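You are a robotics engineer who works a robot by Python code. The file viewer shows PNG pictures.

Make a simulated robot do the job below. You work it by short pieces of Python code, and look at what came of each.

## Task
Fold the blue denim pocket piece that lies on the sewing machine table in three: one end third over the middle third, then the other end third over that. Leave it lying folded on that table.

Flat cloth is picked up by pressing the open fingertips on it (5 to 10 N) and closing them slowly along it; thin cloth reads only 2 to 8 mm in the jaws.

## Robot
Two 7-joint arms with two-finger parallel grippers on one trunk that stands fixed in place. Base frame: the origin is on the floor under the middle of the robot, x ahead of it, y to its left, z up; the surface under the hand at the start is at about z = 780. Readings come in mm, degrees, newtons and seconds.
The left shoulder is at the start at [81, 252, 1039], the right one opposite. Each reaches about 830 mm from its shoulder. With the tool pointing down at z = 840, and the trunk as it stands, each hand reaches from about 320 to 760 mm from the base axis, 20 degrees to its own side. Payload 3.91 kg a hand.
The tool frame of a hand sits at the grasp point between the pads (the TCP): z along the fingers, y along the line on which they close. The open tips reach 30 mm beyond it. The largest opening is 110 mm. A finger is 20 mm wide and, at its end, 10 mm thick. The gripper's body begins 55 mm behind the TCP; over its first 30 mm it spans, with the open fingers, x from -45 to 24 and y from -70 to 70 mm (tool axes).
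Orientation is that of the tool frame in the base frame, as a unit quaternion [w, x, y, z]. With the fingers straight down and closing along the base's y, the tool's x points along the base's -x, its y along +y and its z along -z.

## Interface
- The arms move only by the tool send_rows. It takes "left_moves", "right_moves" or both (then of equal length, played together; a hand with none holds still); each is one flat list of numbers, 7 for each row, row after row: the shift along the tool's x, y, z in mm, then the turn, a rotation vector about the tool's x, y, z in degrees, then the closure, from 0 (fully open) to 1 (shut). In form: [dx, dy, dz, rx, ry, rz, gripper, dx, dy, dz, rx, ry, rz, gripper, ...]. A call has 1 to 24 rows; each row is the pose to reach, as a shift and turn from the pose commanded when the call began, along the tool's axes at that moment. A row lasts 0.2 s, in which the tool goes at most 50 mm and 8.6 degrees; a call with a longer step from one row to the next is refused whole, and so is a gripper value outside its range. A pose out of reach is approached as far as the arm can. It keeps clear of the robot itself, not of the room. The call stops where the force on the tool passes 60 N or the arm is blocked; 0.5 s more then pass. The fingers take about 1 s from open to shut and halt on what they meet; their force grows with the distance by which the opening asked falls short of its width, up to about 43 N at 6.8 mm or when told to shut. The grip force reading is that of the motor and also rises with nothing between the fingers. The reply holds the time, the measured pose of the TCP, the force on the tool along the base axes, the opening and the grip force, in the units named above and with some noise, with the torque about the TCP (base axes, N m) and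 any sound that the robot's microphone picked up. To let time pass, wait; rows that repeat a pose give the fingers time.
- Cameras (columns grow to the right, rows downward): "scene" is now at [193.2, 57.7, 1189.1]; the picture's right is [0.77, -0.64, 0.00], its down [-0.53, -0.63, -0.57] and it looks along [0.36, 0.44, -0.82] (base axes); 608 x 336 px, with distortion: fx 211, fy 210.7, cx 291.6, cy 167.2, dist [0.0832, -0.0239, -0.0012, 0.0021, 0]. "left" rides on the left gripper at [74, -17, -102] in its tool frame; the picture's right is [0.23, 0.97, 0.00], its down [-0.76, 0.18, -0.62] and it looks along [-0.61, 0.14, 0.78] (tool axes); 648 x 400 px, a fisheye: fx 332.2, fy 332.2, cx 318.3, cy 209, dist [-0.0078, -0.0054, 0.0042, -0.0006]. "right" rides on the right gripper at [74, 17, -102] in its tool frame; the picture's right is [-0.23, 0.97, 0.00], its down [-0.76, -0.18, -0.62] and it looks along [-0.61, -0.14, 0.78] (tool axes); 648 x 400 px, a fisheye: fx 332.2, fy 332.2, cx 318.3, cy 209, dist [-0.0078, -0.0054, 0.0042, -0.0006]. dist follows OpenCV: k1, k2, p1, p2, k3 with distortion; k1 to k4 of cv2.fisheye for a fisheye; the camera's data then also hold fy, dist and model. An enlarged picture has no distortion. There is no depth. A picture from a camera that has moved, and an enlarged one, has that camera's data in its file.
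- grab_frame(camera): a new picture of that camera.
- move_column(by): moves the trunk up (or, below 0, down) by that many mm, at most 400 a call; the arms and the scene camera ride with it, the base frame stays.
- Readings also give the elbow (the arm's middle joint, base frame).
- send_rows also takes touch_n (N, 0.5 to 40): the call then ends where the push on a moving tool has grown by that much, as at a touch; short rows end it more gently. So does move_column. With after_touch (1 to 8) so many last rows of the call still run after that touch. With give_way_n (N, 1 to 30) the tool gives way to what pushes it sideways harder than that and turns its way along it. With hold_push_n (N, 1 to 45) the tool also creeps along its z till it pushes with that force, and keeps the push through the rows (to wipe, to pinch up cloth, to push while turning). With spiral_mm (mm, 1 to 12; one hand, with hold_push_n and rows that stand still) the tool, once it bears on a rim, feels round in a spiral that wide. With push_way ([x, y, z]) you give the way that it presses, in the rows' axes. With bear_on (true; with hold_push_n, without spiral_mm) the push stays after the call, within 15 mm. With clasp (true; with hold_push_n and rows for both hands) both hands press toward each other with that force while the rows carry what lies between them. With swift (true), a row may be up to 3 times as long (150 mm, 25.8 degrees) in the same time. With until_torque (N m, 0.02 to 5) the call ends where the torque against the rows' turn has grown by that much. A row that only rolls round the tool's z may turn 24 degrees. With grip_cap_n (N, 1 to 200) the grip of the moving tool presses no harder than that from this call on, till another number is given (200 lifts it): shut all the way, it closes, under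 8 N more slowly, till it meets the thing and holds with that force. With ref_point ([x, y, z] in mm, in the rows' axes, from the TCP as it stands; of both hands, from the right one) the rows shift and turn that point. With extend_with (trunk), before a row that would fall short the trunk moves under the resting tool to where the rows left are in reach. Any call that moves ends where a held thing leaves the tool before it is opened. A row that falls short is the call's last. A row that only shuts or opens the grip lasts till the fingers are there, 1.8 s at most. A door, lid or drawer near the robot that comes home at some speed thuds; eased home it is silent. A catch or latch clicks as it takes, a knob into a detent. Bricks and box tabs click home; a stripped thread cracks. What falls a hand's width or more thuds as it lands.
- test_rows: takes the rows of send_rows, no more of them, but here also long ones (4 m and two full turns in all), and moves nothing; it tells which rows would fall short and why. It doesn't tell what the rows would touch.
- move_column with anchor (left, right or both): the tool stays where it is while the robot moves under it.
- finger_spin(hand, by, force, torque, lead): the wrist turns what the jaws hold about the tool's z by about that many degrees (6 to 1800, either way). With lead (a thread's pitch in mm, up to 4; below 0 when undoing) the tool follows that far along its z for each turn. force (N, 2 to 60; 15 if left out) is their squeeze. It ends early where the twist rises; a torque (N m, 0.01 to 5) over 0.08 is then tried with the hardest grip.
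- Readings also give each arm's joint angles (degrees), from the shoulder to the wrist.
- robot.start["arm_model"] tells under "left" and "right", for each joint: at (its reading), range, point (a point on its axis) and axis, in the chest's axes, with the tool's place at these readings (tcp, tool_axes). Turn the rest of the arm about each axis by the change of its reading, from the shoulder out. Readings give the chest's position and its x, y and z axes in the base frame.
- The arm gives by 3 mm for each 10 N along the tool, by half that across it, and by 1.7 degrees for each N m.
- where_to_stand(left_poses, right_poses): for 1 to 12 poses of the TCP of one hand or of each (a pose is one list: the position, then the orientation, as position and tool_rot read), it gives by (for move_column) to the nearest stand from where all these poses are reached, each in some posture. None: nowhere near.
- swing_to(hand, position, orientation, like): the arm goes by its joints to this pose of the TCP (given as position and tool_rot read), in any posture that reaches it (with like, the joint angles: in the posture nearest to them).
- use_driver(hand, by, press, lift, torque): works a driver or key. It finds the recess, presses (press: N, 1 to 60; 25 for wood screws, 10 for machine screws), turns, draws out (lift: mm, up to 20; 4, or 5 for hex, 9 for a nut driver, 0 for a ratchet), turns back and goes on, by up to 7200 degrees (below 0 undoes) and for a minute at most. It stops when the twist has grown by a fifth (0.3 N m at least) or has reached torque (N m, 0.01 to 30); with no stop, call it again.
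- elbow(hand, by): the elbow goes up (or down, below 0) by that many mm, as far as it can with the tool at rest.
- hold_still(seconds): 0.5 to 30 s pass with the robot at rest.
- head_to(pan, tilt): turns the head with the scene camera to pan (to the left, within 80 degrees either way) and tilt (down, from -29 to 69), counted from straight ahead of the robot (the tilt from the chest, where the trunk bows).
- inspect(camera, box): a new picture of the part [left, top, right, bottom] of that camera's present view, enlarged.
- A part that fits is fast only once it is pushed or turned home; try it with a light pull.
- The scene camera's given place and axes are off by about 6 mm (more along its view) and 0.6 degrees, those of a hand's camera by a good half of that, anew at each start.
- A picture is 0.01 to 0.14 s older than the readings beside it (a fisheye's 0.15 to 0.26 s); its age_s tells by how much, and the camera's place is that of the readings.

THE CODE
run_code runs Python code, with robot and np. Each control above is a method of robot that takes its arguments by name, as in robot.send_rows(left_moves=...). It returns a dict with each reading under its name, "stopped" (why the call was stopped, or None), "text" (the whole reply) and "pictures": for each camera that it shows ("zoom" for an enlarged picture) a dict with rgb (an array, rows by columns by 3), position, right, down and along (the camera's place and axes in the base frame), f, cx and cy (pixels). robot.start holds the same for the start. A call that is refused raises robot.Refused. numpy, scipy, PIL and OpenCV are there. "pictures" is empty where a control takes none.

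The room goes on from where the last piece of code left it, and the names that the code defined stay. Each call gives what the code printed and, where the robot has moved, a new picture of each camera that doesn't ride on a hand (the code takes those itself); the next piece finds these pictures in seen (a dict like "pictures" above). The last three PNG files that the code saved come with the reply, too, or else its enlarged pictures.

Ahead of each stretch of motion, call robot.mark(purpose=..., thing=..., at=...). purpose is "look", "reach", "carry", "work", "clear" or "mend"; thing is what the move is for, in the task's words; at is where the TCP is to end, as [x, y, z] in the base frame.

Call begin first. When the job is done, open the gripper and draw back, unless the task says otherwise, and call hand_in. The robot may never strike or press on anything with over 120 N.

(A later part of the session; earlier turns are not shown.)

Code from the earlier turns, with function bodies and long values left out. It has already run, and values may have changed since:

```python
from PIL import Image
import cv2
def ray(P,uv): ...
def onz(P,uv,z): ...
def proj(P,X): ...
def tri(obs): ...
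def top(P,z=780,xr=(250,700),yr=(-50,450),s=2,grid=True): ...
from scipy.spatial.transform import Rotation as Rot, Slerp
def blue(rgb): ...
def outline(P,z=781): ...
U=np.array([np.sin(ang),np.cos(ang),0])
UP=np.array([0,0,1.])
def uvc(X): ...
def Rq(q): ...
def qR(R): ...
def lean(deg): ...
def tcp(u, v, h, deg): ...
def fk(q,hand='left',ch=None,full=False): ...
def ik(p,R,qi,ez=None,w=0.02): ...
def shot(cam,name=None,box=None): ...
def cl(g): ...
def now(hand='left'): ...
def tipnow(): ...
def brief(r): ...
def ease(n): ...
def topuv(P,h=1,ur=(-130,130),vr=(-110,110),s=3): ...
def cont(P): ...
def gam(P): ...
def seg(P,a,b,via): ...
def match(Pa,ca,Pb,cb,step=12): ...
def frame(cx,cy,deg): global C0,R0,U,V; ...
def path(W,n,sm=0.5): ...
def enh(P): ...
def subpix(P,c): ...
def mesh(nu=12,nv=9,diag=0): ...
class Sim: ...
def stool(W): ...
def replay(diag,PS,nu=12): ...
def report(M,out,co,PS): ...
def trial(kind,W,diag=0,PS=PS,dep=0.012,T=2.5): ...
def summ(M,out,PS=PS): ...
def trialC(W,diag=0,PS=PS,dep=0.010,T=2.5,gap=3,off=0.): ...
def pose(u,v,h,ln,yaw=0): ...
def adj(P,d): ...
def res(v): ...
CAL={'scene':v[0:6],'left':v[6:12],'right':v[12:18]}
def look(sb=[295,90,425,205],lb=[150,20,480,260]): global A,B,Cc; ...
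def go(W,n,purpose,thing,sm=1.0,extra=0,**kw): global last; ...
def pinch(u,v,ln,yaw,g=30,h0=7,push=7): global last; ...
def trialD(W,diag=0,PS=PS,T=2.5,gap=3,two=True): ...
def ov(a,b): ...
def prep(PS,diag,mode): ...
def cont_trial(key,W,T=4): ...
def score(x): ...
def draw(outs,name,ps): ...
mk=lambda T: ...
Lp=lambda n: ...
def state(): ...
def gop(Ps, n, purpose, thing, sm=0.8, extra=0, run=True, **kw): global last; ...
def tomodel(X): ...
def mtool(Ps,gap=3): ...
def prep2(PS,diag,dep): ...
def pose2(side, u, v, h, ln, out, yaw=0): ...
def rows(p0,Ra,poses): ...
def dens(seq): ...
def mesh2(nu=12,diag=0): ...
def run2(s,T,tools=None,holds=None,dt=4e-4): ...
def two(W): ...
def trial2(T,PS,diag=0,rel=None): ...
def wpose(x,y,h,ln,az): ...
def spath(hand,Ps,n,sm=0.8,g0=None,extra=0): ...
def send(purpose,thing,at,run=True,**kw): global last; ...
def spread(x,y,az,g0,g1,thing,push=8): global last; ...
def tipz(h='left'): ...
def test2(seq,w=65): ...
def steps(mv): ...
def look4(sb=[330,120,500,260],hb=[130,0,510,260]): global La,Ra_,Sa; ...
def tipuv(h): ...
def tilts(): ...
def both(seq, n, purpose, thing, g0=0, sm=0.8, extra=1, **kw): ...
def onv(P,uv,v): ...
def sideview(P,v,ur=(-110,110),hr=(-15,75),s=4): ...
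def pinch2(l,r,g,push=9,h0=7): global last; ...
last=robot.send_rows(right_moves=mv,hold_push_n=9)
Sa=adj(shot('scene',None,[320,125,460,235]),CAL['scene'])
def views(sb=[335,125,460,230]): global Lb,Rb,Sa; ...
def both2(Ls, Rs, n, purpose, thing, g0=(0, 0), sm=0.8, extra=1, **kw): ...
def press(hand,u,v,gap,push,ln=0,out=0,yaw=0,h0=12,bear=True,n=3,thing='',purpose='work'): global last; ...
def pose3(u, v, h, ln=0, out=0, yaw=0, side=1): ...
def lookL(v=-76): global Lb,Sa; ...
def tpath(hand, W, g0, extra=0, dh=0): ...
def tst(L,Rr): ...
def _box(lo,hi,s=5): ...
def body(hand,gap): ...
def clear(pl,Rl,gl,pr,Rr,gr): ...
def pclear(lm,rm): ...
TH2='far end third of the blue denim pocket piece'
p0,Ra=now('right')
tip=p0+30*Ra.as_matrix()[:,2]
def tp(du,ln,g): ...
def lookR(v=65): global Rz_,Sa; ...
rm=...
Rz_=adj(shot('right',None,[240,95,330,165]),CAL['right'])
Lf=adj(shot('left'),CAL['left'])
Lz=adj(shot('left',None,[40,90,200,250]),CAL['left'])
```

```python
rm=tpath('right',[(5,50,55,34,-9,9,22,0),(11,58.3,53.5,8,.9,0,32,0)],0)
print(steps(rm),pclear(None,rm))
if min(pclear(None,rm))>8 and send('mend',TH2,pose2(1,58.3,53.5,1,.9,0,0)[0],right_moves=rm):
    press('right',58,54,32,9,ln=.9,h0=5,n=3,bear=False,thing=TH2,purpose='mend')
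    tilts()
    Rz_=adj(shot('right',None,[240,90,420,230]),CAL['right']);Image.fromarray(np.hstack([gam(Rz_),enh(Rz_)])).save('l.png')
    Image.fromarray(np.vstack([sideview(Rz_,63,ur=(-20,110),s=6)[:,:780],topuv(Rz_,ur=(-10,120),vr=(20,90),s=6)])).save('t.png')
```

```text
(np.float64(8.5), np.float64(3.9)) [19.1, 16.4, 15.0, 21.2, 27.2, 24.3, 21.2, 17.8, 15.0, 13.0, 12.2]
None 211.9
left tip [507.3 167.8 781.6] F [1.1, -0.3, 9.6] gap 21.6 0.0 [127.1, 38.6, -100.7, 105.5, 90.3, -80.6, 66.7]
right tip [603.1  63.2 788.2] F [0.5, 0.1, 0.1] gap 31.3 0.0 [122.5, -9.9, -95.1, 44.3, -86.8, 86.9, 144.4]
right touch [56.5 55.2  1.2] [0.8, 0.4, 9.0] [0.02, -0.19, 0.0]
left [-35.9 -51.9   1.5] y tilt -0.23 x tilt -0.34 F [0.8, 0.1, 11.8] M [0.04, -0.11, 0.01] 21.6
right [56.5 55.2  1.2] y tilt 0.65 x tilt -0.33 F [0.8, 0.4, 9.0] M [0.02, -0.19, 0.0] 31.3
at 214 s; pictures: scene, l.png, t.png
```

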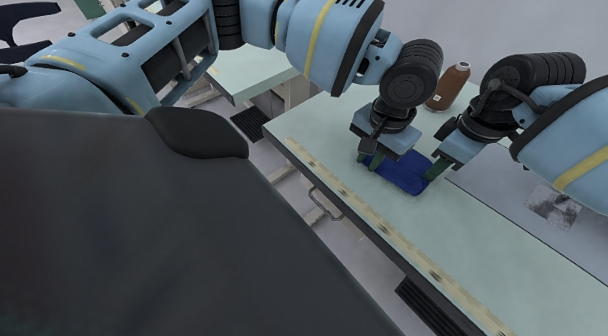

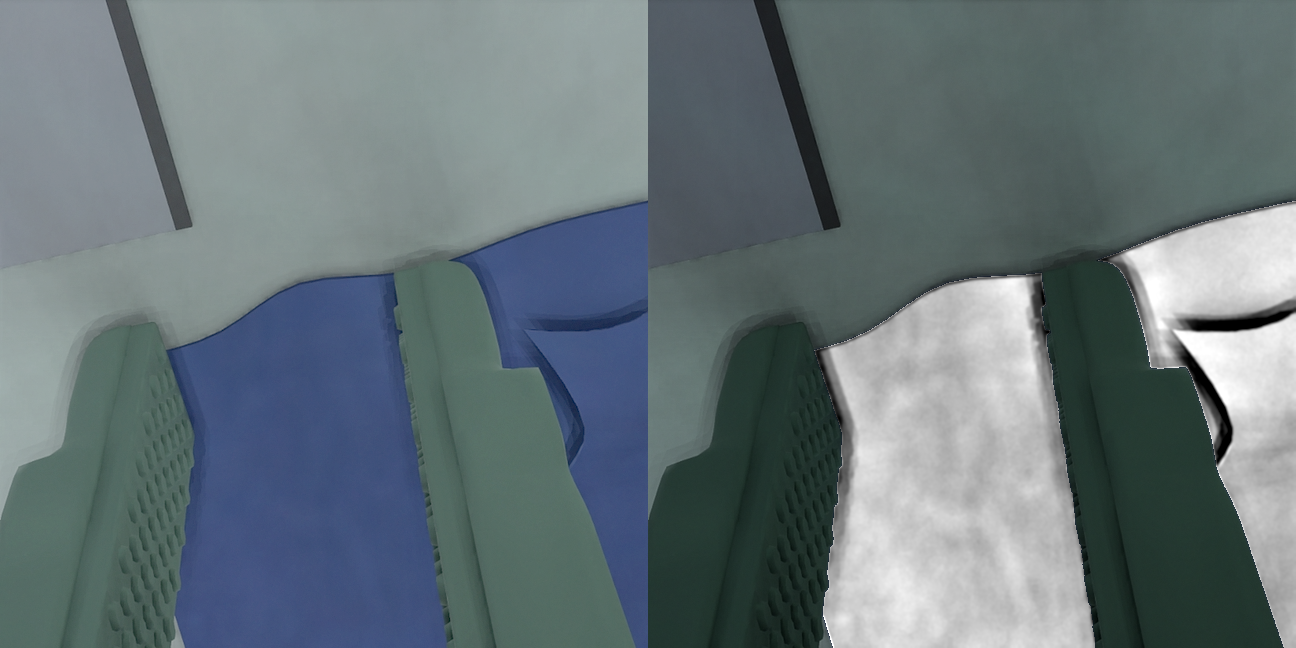

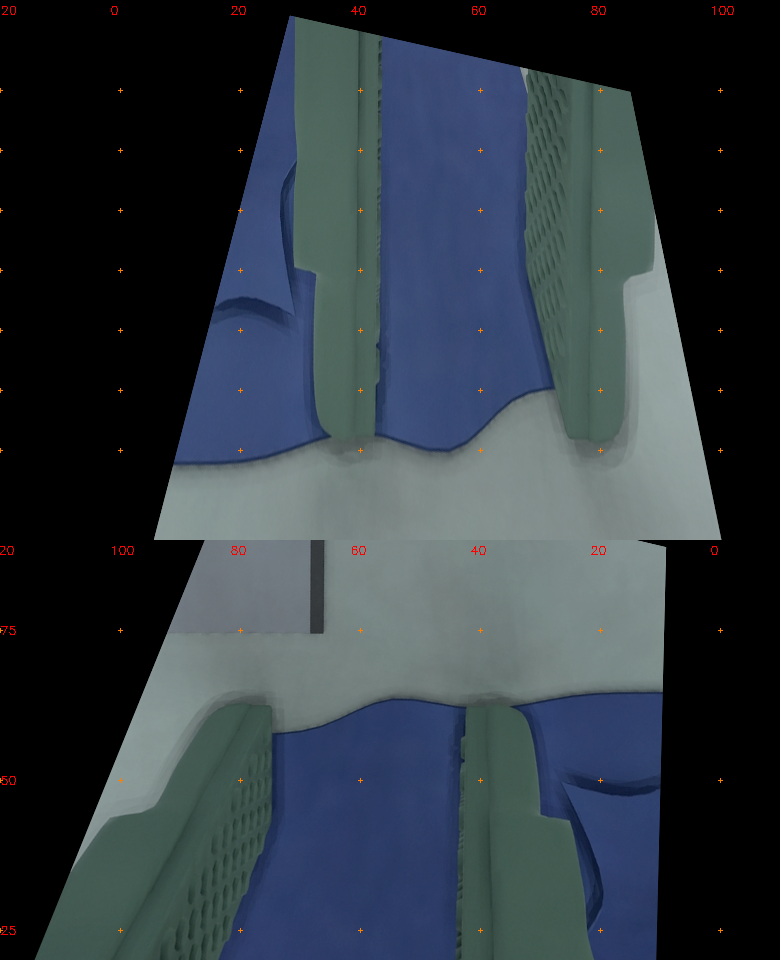

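```python
p0,Ra=now('right');tip=p0+30*Ra.as_matrix()[:,2]
gs=[32-3.3*i for i in range(1,9)]+[0]
rm=rows(p0,Ra,[tp(0,-.3,32),tp(0,-.4,32)]+[tp(-(32-g)/2,-.4,g) for g in gs]+[tp(-16,-.4,0)]*4)
print(pclear(None,rm))
send('mend',TH2,tp(-16,-.4,0)[0],right_moves=rm,hold_push_n=9)
tilts();print(last['right_grip_force'])
lookR()
Rz_=adj(shot('right',None,[270,110,370,200]),CAL['right']);Image.fromarray(np.hstack([gam(Rz_),enh(Rz_)])).save('l.png')
```

```text
[14.1, 14.1, 14.3, 14.1, 14.1, 14.2, 14.1, 14.1, 14.2, 14.1, 14.1, 14.1, 14.1, 14.1, 14.1]
None 217.1
left tip [507.4 167.7 781.6] F [1.5, -1.3, 9.2] gap 21.6 0.2 [127.1, 38.5, -100.7, 105.4, 90.2, -80.6, 66.7]
right tip [585.2  61.9 781.7] F [1.8, 1.0, 9.1] gap 1.3 43.1 [122.2, -5.6, -95.4, 54.8, -87.9, 84.9, 150.1]
left [-35.8 -51.8   1.6] y tilt -0.34 x tilt -0.34 F [1.5, -1.3, 9.2] M [0.07, -0.09, 0.0] 21.6
right [42.  54.   1.7] y tilt 0.16 x tilt -0.16 F [1.8, 1.0, 9.1] M [0.01, -0.05, -0.04] 1.3
43.1
at 217 s; pictures: scene, t.png, a.png, l.png
```

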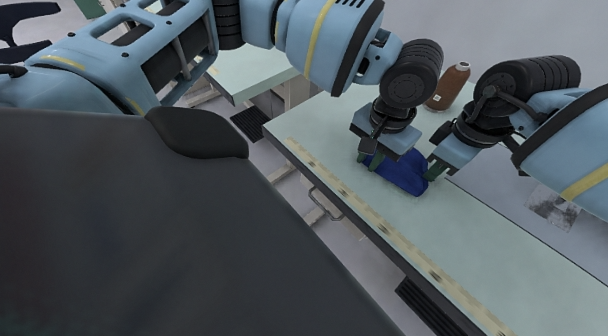

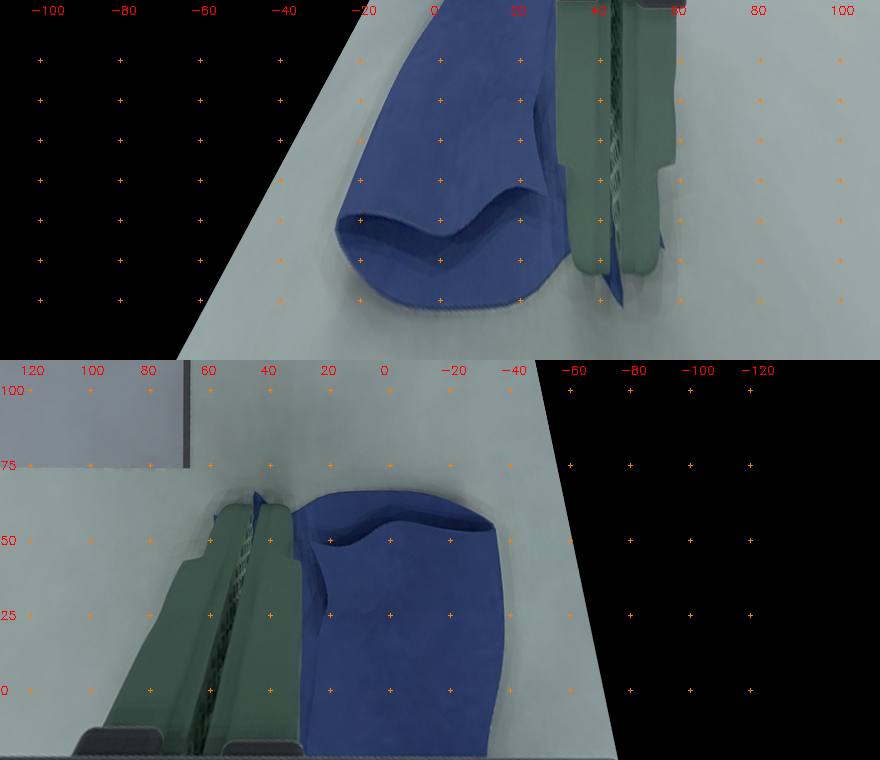

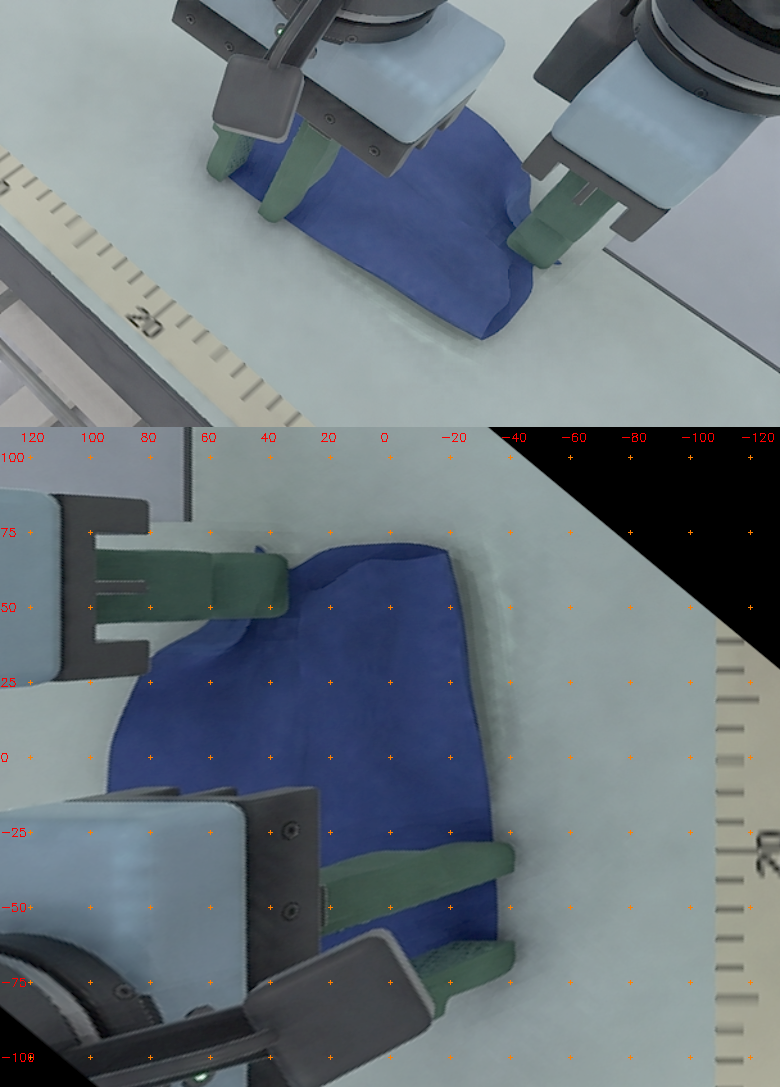

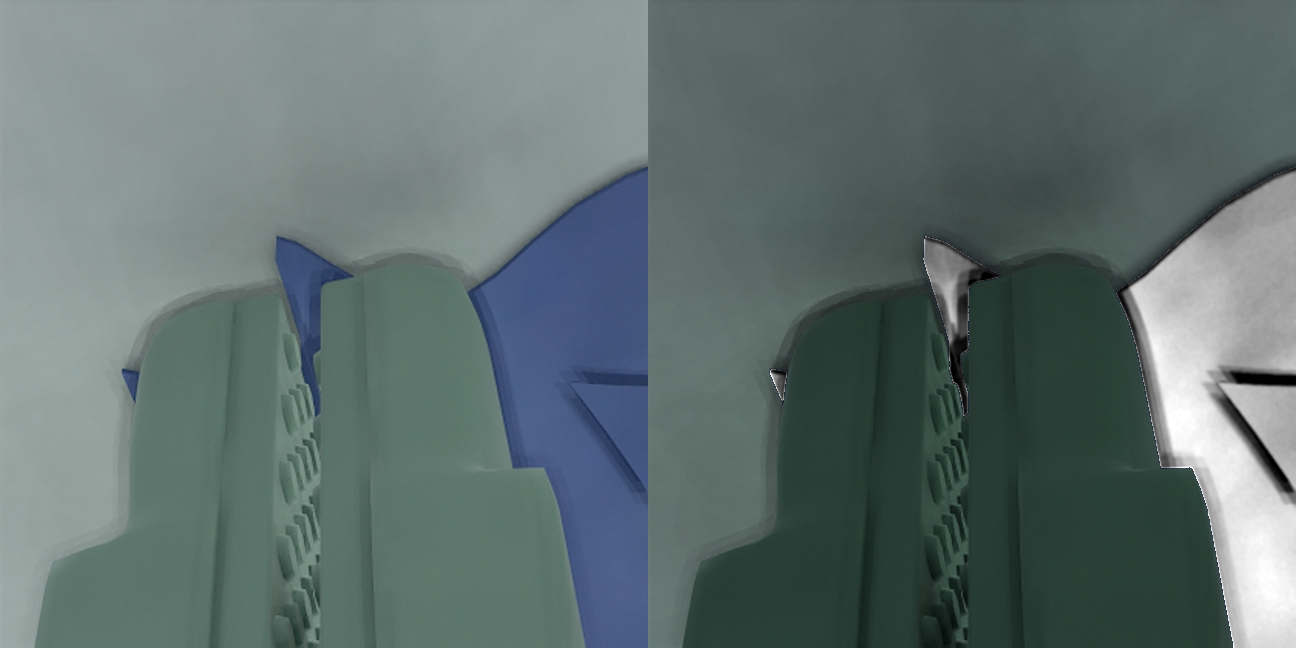

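```python
rm=tpath('right',[(4,44,54,11,-1,4,0,0),(8,43,55,30,-8,11,0,0),(14,26,56,47,-20,16,0,0)],0,extra=1,dh=4.5)
print(steps(rm),pclear(None,rm))
if min(pclear(None,rm))>8 and send('work',TH2,pose2(1,-14,56,8,-35,16,0)[0],right_moves=rm):
    tilts();lookR()
```

```text
(np.float64(6.2), np.float64(2.9)) [13.4, 14.7, 16.6, 18.5, 21.0, 24.3, 25.8, 23.4, 20.0, 16.5, 16.1, 18.1, 19.4, 20.0, 20.0]
None 220.2
left tip [507.5 167.7 781.6] F [-0.6, -1.2, 10.0] gap 21.6 0.1 [127.1, 38.5, -100.7, 105.4, 90.2, -80.6, 66.7]
right tip [567.1  59.1 827.3] F [0.4, -0.1, -1.1] gap 1.3 43.3 [125.3, 12.9, -94.1, 92.6, -105.5, 67.2, 170.8]
left [-35.7 -51.8   1.6] y tilt -0.34 x tilt -0.34 F [-0.6, -1.2, 10.0] M [0.05, -0.08, -0.01] 21.6
right [23.9 56.8 47.3] y tilt -19.27 x tilt -14.97 F [0.4, -0.1, -1.1] M [-0.01, 0.02, -0.01] 1.3
at 221 s; pictures: scene, l.png, t.png, a.png
```

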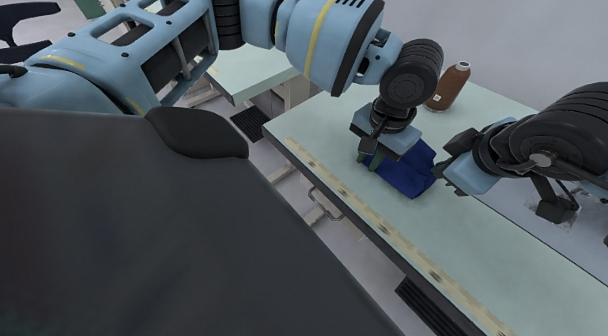

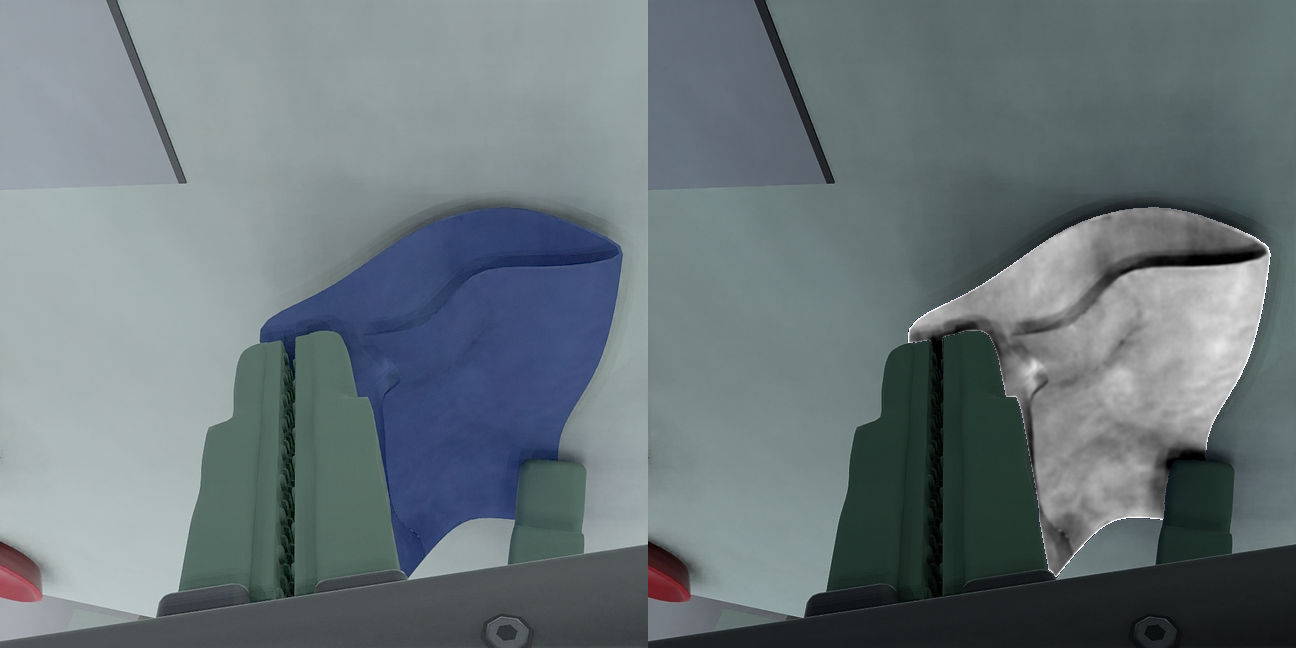

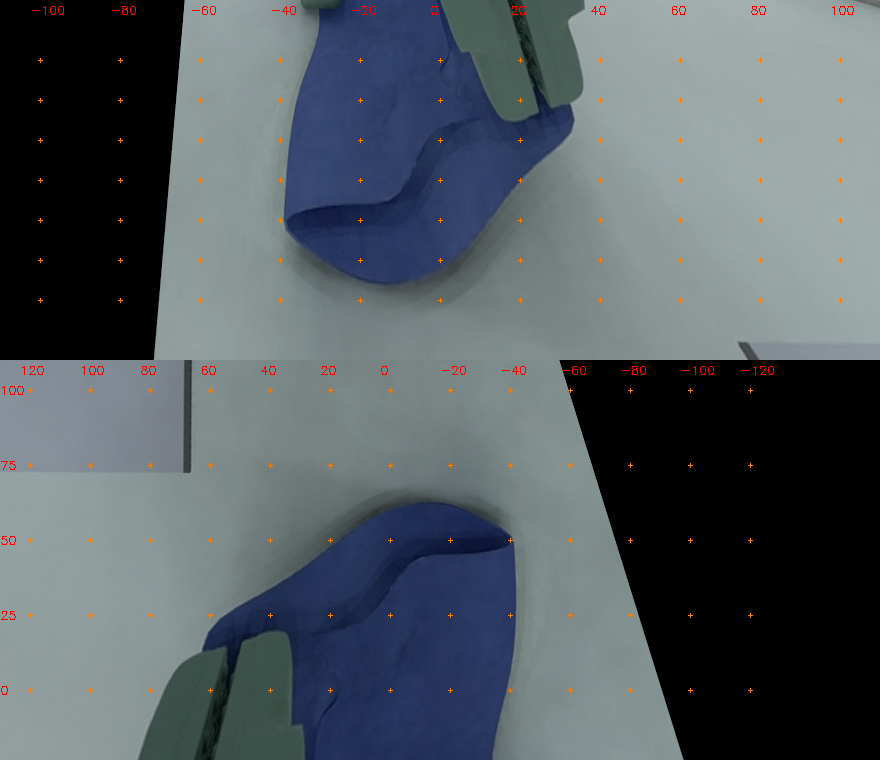

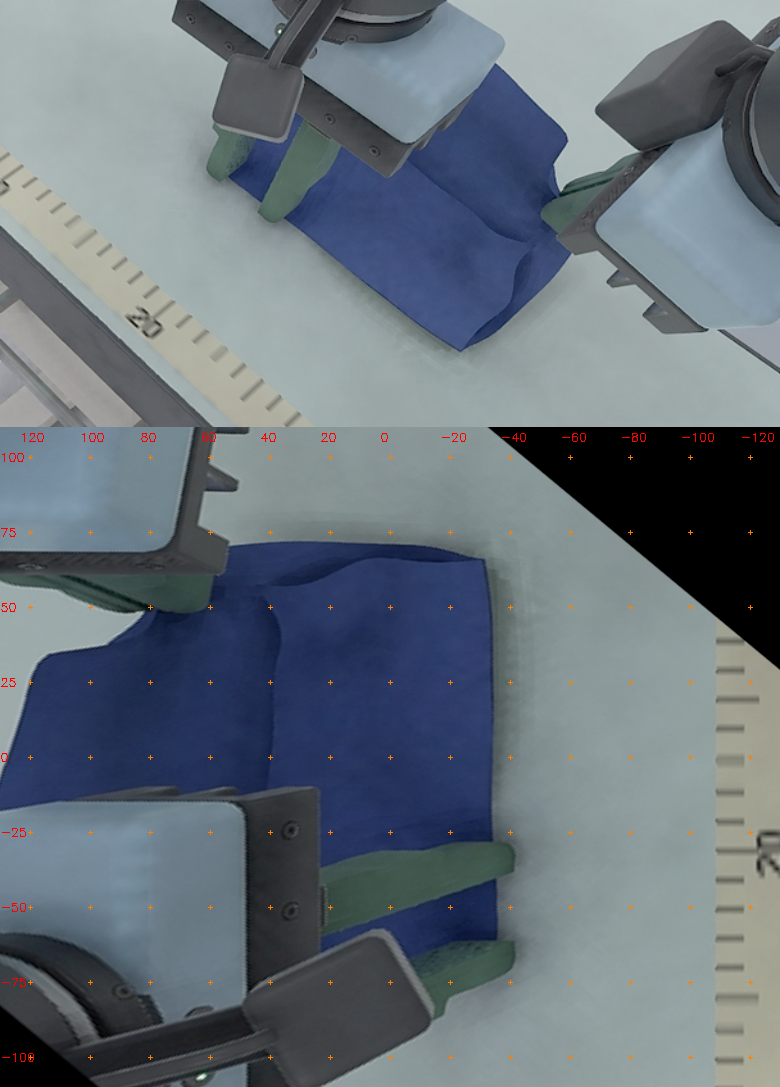

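```python
rm=tpath('right',[(5,8,56.5,48,-29,16,0,0),(9,-6,56,42,-34,16,0,0),(13,-14,56,30,-35,16,0,0)],0,extra=2)
print(steps(rm),pclear(None,rm))
if min(pclear(None,rm))>8 and send('work',TH2,pose2(1,-14,56,8,-35,16,0)[0],right_moves=rm):
    tilts();lookR()
    Lf=adj(shot('left',None,[60,60,400,280]),CAL['left']);Image.fromarray(np.hstack([gam(Rz_),gam(Lf)])).save('l.png')
```

```text
(np.float64(5.3), np.float64(2.4)) [19.2, 18.8, 18.6, 18.4, 18.3, 18.1, 18.0, 17.8, 17.8, 17.9, 17.8, 17.7, 17.7, 17.7, 17.7]
None 224.1
left tip [507.5 167.7 781.6] F [0.1, -0.2, 10.2] gap 21.6 0.1 [127.0, 38.5, -100.7, 105.4, 90.2, -80.6, 66.7]
right tip [530.3  59.5 808.7] F [0.9, -0.1, -0.3] gap 1.3 43.0 [100.5, 13.4, -76.5, 109.9, -143.1, 86.9, 172.6]
left [-35.7 -51.8   1.6] y tilt -0.34 x tilt -0.34 F [0.1, -0.2, 10.2] M [0.0, -0.12, -0.02] 21.6
right [-12.8  56.4  28.7] y tilt -32.87 x tilt -12.48 F [0.9, -0.1, -0.3] M [0.0, -0.03, -0.03] 1.3
at 224 s; pictures: scene, t.png, a.png, l.png
```

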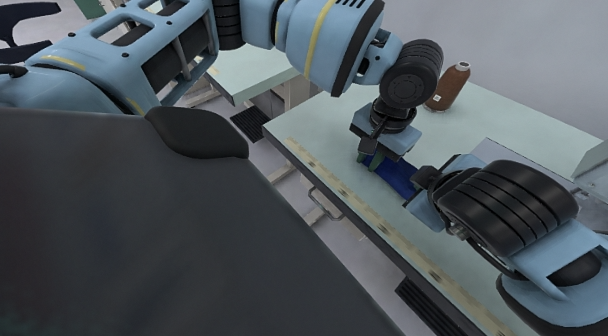

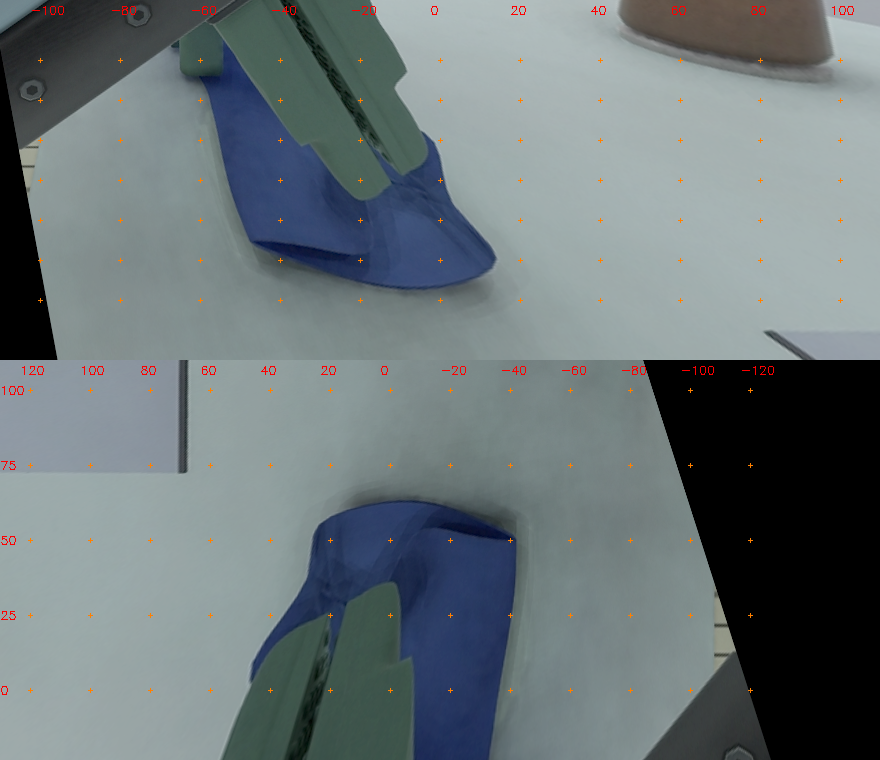

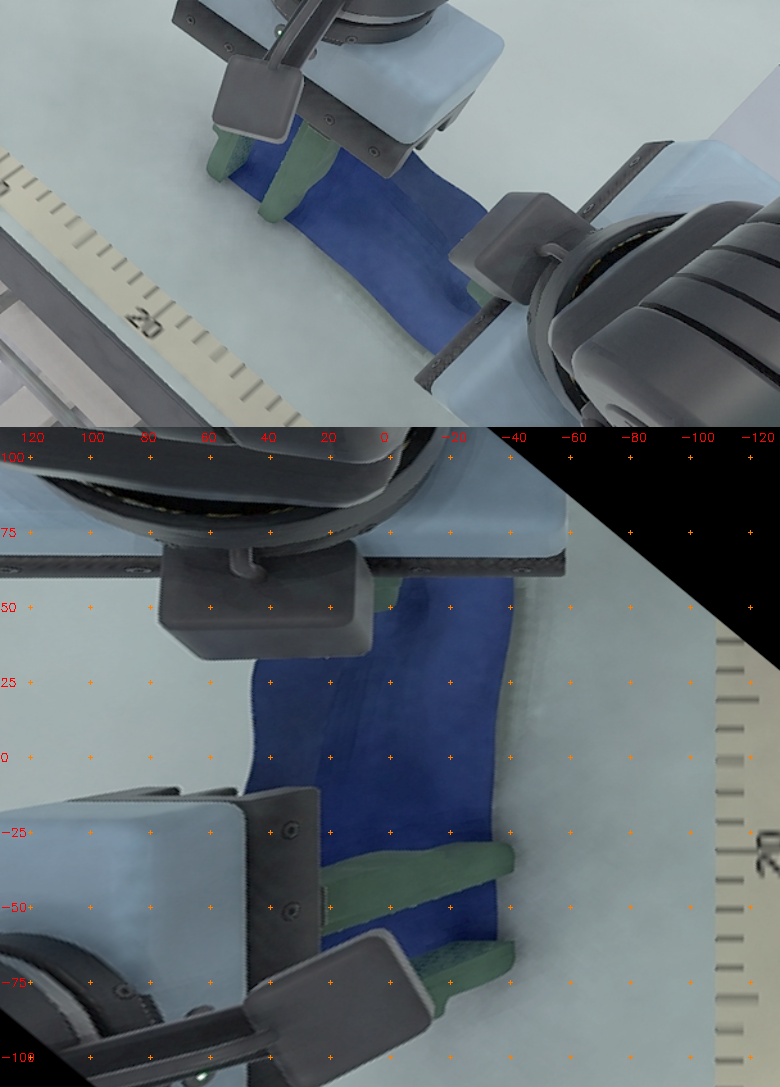

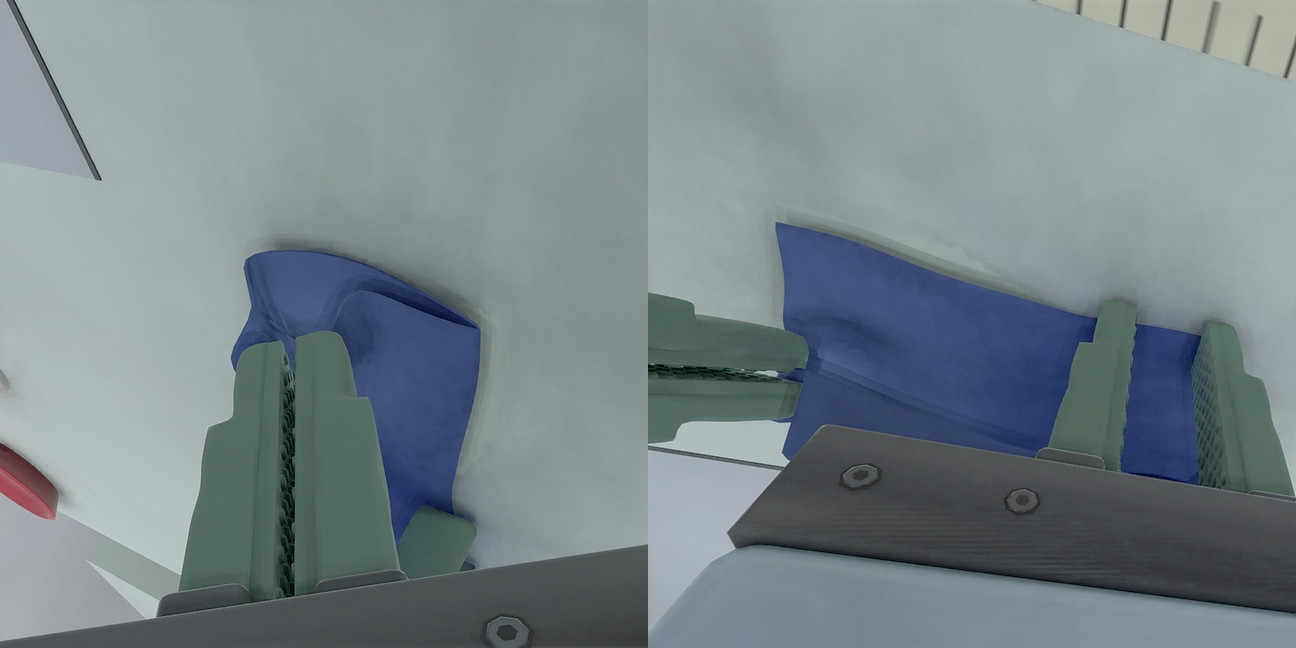

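```python
Rz_=adj(shot('right',None,[260,95,420,215]),CAL['right']);Image.fromarray(np.hstack([gam(Rz_),enh(Rz_)])).save('r.png')
Lz=adj(shot('left',None,[70,100,250,260]),CAL['left']);Lz2=adj(shot('left',None,[200,130,380,280]),CAL['left']);Image.fromarray(np.vstack([np.hstack([gam(Lz),enh(Lz)]),np.hstack([gam(Lz2),enh(Lz2)])])).save('l.png')
Sz=adj(shot('scene',None,[362,145,428,200]),CAL['scene']);Image.fromarray(np.vstack([cv2.resize(gam(Sz),None,fx=2,fy=2),cv2.resize(enh(Sz),None,fx=2,fy=2)])).save('s.png')
print(uvc(Rz_['position']),uvc(Lz['position']),uvc(Sz['position']))
```

```text
[-86.55325906 164.76514609 108.31048094] [-110.53124488  -30.02568853  135.51758675] [-346.6044013    59.44193936  402.52809982]
at 224 s; pictures: r.png, l.png, s.png
```

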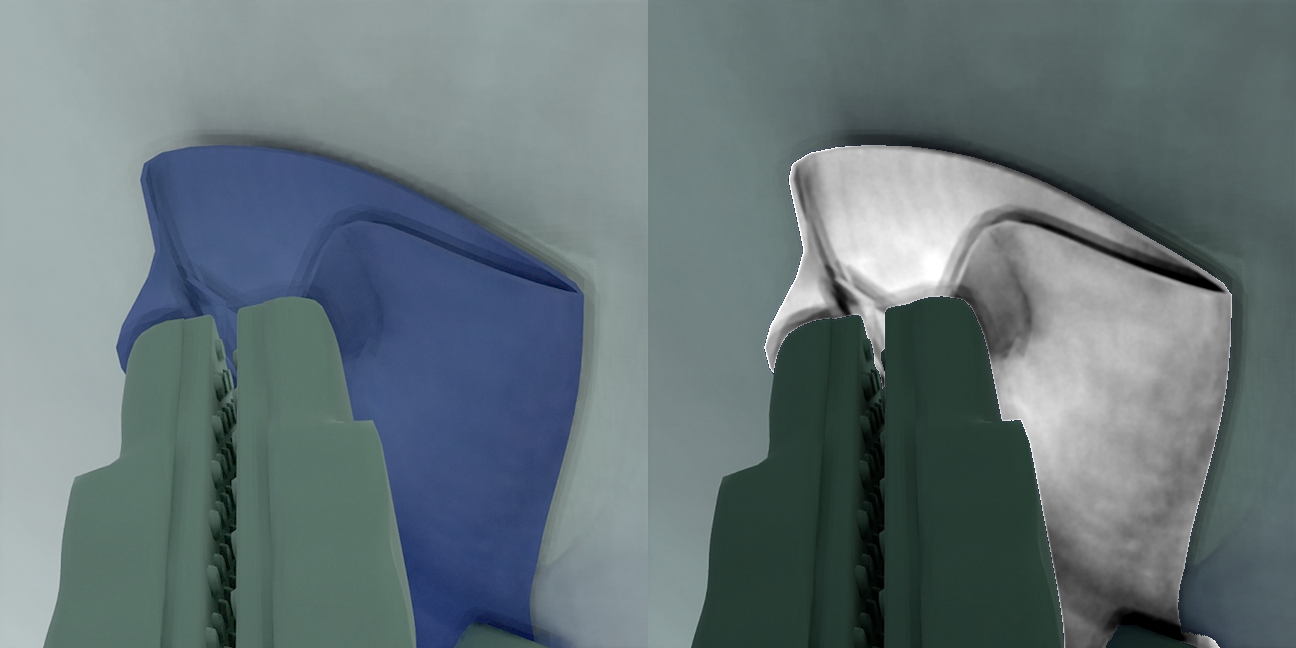

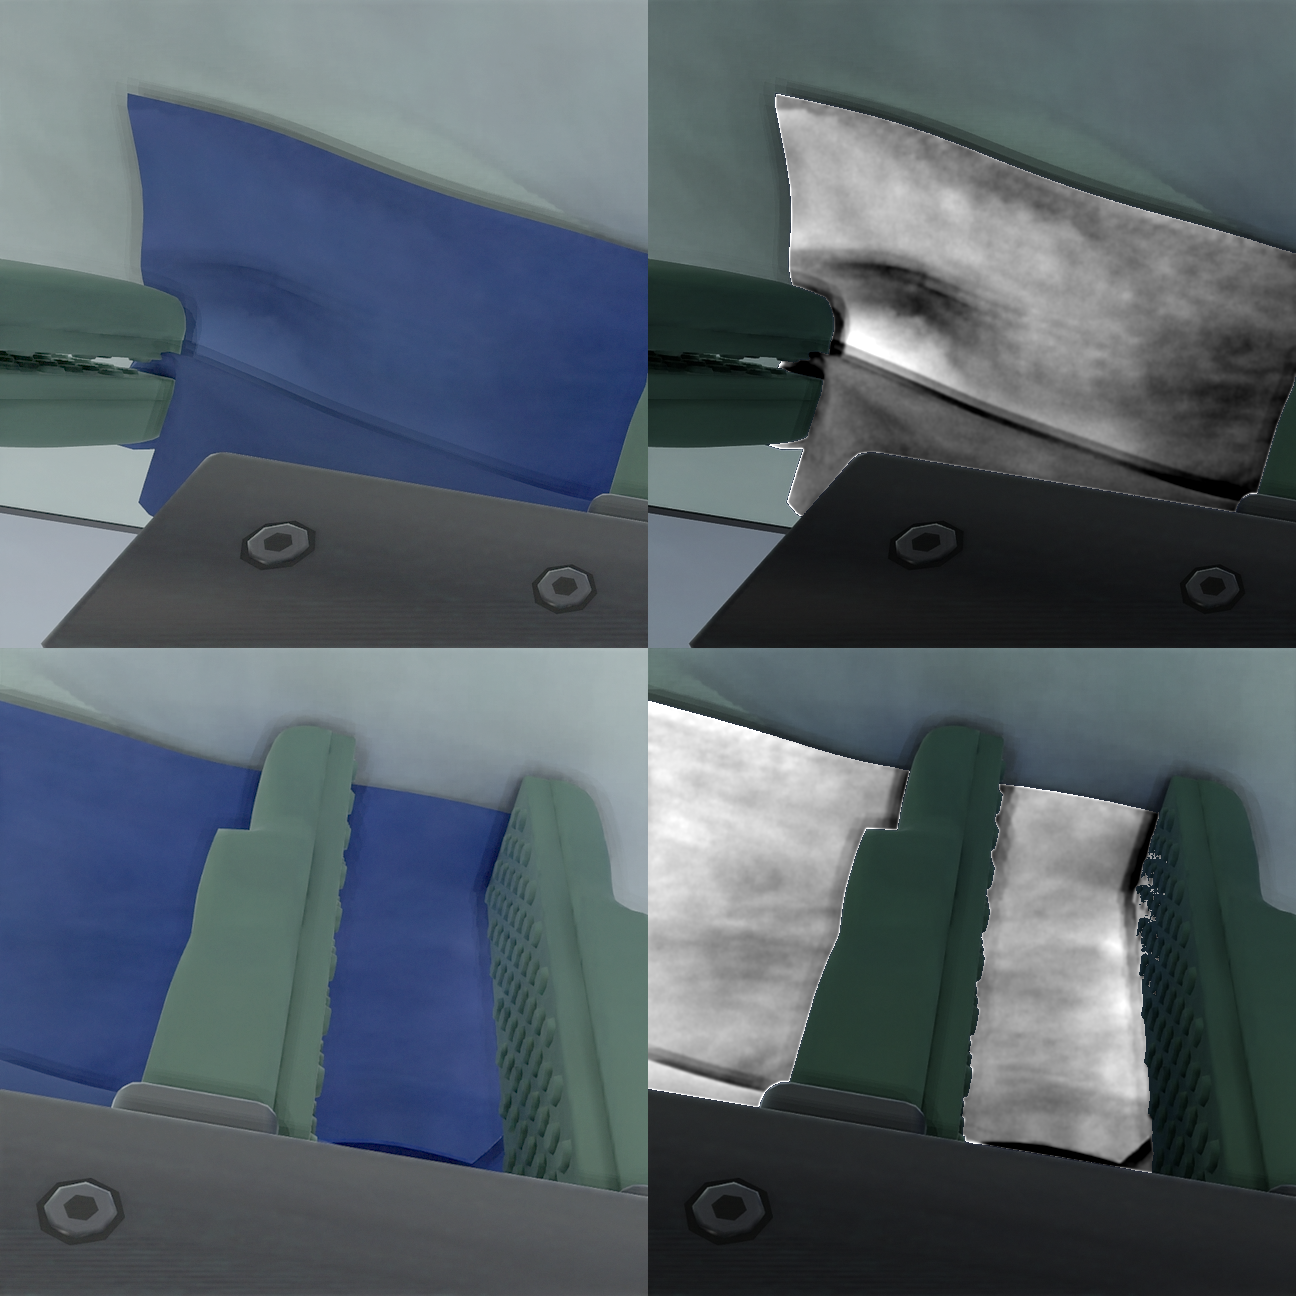

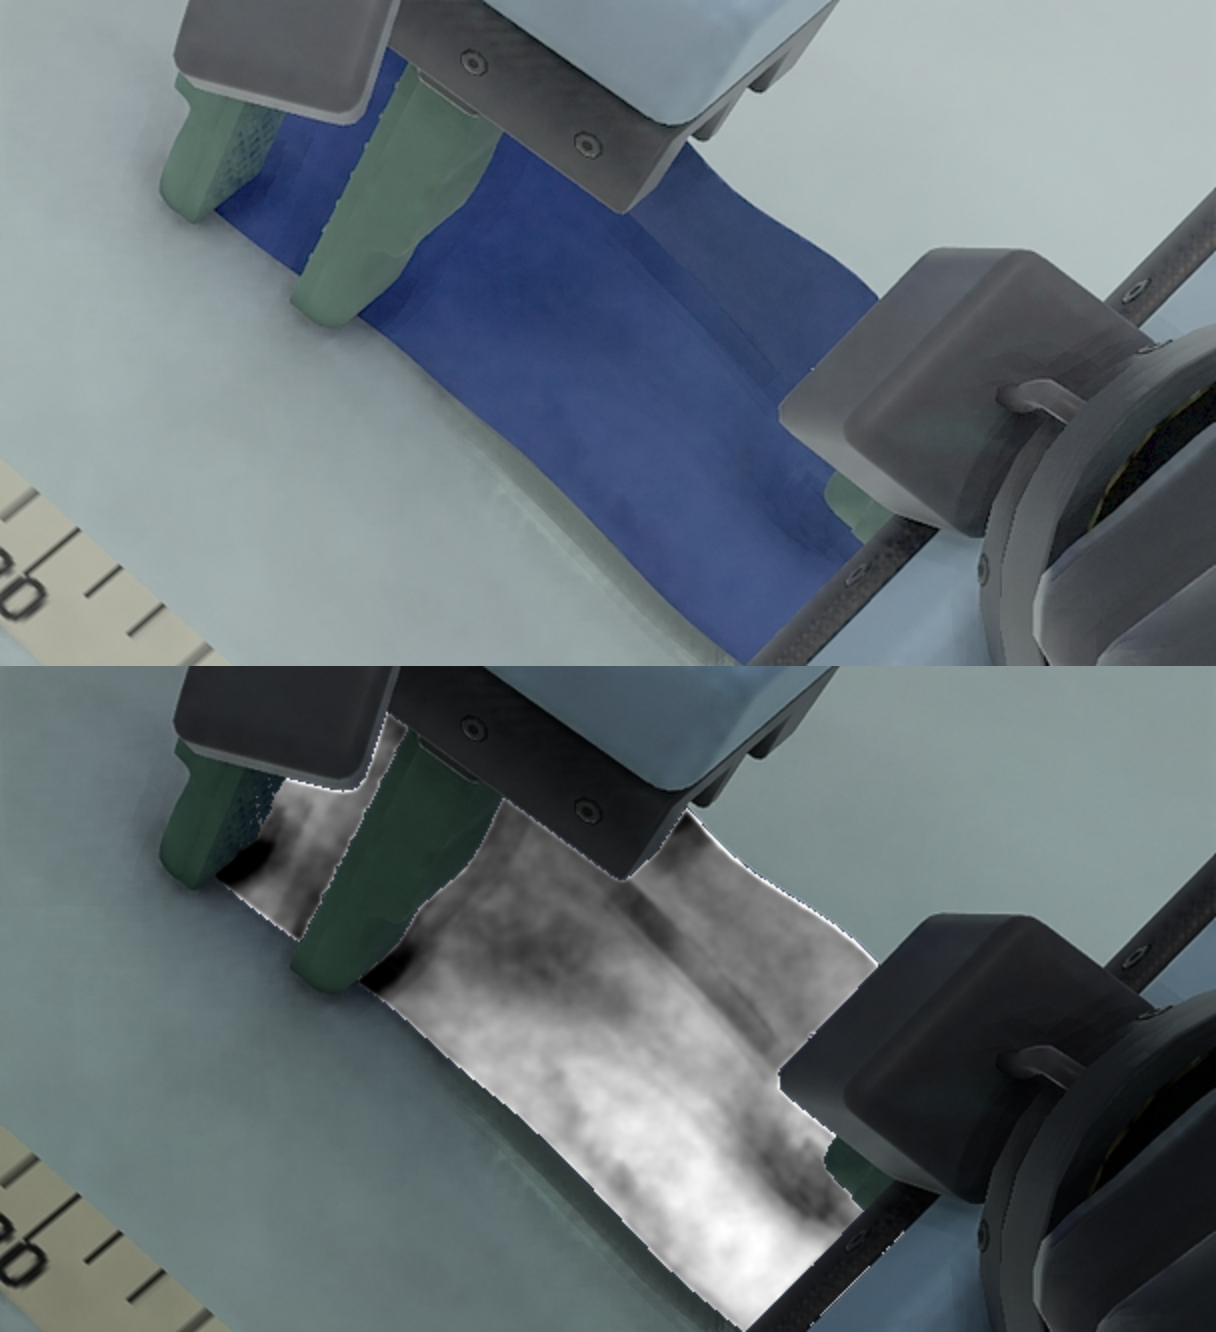

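```python
A_l=np.array([[195,355],[260,383],[330,410],[400,437],[470,462],[540,483],[590,496]],float)
A_s=np.array([[635,213],[680,258],[730,308],[775,357]],float)/2
def near_curve(P1,c1,P2,c2):
    t=np.linspace(0,1,200);c2f=np.stack([np.interp(t,np.linspace(0,1,len(c2)),c2[:,k]) for k in(0,1)],1)
    for p in c1:
        res=[tri([(P1,p),(P2,q)]) for q in c2f];i=np.argmin([np.linalg.norm(np.cross(X-P1['position'],ray(P1,p)[0])) for X,e in res]);print(uvc(res[i][0]).round(1),res[i][1],i)
near_curve(Sz,A_s,Lz,A_l)
for h in (25,35,45,55):
    print(h,'L',uvc(onz(Lz,A_l[[0,2,4,6]],780+h))[:,:2].round(0).tolist(),'S',uvc(onz(Sz,A_s,780+h))[:,:2].round(0).tolist(),'sil',uvc(onz(Sz,np.array([[690,143],[740,197],[820,248],[878,297]])/2,780+h))[:,:2].round(0).tolist())
Rf=adj(shot('right',None,[200,110,440,300]),CAL['right'])
im=gam(Rf).copy()
for h,c in((35,(255,0,0)),(50,(255,255,0))):
    for q in proj(Rf,onz(Sz,A_s,780+h)): cv2.circle(im,(int(q[0]),int(q[1])),3,c,-1)
    for q in proj(Rf,onz(Sz,np.array([[690,143],[740,197],[820,248],[878,297]])/2,780+h)): cv2.circle(im,(int(q[0]),int(q[1])),5,c,1)
for q in proj(Rf,onz(Sz,np.array([[690,143],[740,197],[820,248],[878,297]])/2,780+22)): cv2.circle(im,(int(q[0]),int(q[1])),5,(0,255,0),1)
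Image.fromarray(im).save('r.png')
```

```text
[22.1 -7.5  5.5] [0.0, 0.0] 190
[15.   4.8 10.6] [0.0, 0.0] 152
[12.7 17.1 10.3] [0.0, 0.0] 122
[10.4 28.4  9.5] [0.0, 0.0] 94
25 L [[-14.0, 50.0], [-7.0, 30.0], [-1.0, 8.0], [3.0, -13.0]] S [[4.0, -4.0], [2.0, 7.0], [-1.0, 19.0], [-4.0, 30.0]] sil [[25.0, -7.0], [22.0, 6.0], [23.0, 22.0], [21.0, 34.0]]
35 L [[-23.0, 43.0], [-17.0, 25.0], [-11.0, 4.0], [-8.0, -15.0]] S [[-5.0, -3.0], [-7.0, 8.0], [-10.0, 20.0], [-13.0, 30.0]] sil [[16.0, -5.0], [12.0, 7.0], [13.0, 23.0], [12.0, 35.0]]
45 L [[-31.0, 36.0], [-26.0, 19.0], [-21.0, 1.0], [-18.0, -16.0]] S [[-15.0, -1.0], [-17.0, 10.0], [-19.0, 21.0], [-22.0, 31.0]] sil [[6.0, -4.0], [2.0, 9.0], [3.0, 24.0], [2.0, 35.0]]
55 L [[-40.0, 28.0], [-35.0, 14.0], [-31.0, -2.0], [-28.0, -18.0]] S [[-24.0, 1.0], [-26.0, 11.0], [-28.0, 22.0], [-31.0, 32.0]] sil [[-4.0, -2.0], [-7.0, 10.0], [-6.0, 25.0], [-8.0, 36.0]]
at 224 s; pictures: r.png
```

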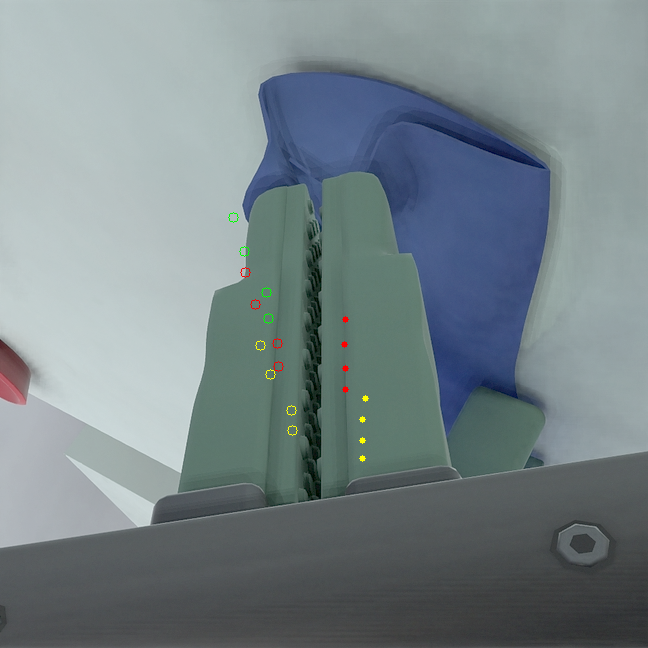

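```python
rm=tpath('right',[(6,-14,54.5,14,-35,13,0,0)],0,extra=2)
print(steps(rm),pclear(None,rm))
if min(pclear(None,rm))>8 and send('work',TH2,pose2(1,-14,54.5,8,-35,13,0)[0],right_moves=rm):
    tilts();lookR()
    Rz_=adj(shot('right',None,[260,95,420,215]),CAL['right']);Lz=adj(shot('left',None,[70,100,250,260]),CAL['left'])
    Image.fromarray(np.vstack([np.hstack([gam(Rz_),enh(Rz_)]),np.hstack([gam(Lz),enh(Lz)])])).save('l.png')
```

```text
(np.float64(3.6), np.float64(0.7)) [17.1, 15.9, 14.4, 12.8, 11.7, 11.2, 11.2, 11.2]
None 225.8
left tip [507.3 167.7 781.6] F [1.0, 0.7, 10.4] gap 21.6 0.2 [127.1, 38.6, -100.6, 105.5, 90.3, -80.7, 66.7]
right tip [529.6  62.  794.4] F [-0.3, -0.6, 0.4] gap 1.3 43.0 [98.5, 11.3, -76.6, 108.2, -146.0, 89.3, 172.7]
left [-35.8 -51.7   1.6] y tilt -0.46 x tilt -0.23 F [1.0, 0.7, 10.4] M [0.03, -0.06, 0.02] 21.6
right [-13.6  54.   14.4] y tilt -32.97 x tilt -10.93 F [-0.3, -0.6, 0.4] M [0.01, 0.04, 0.01] 1.3
at 226 s; pictures: scene, t.png, a.png, l.png
```

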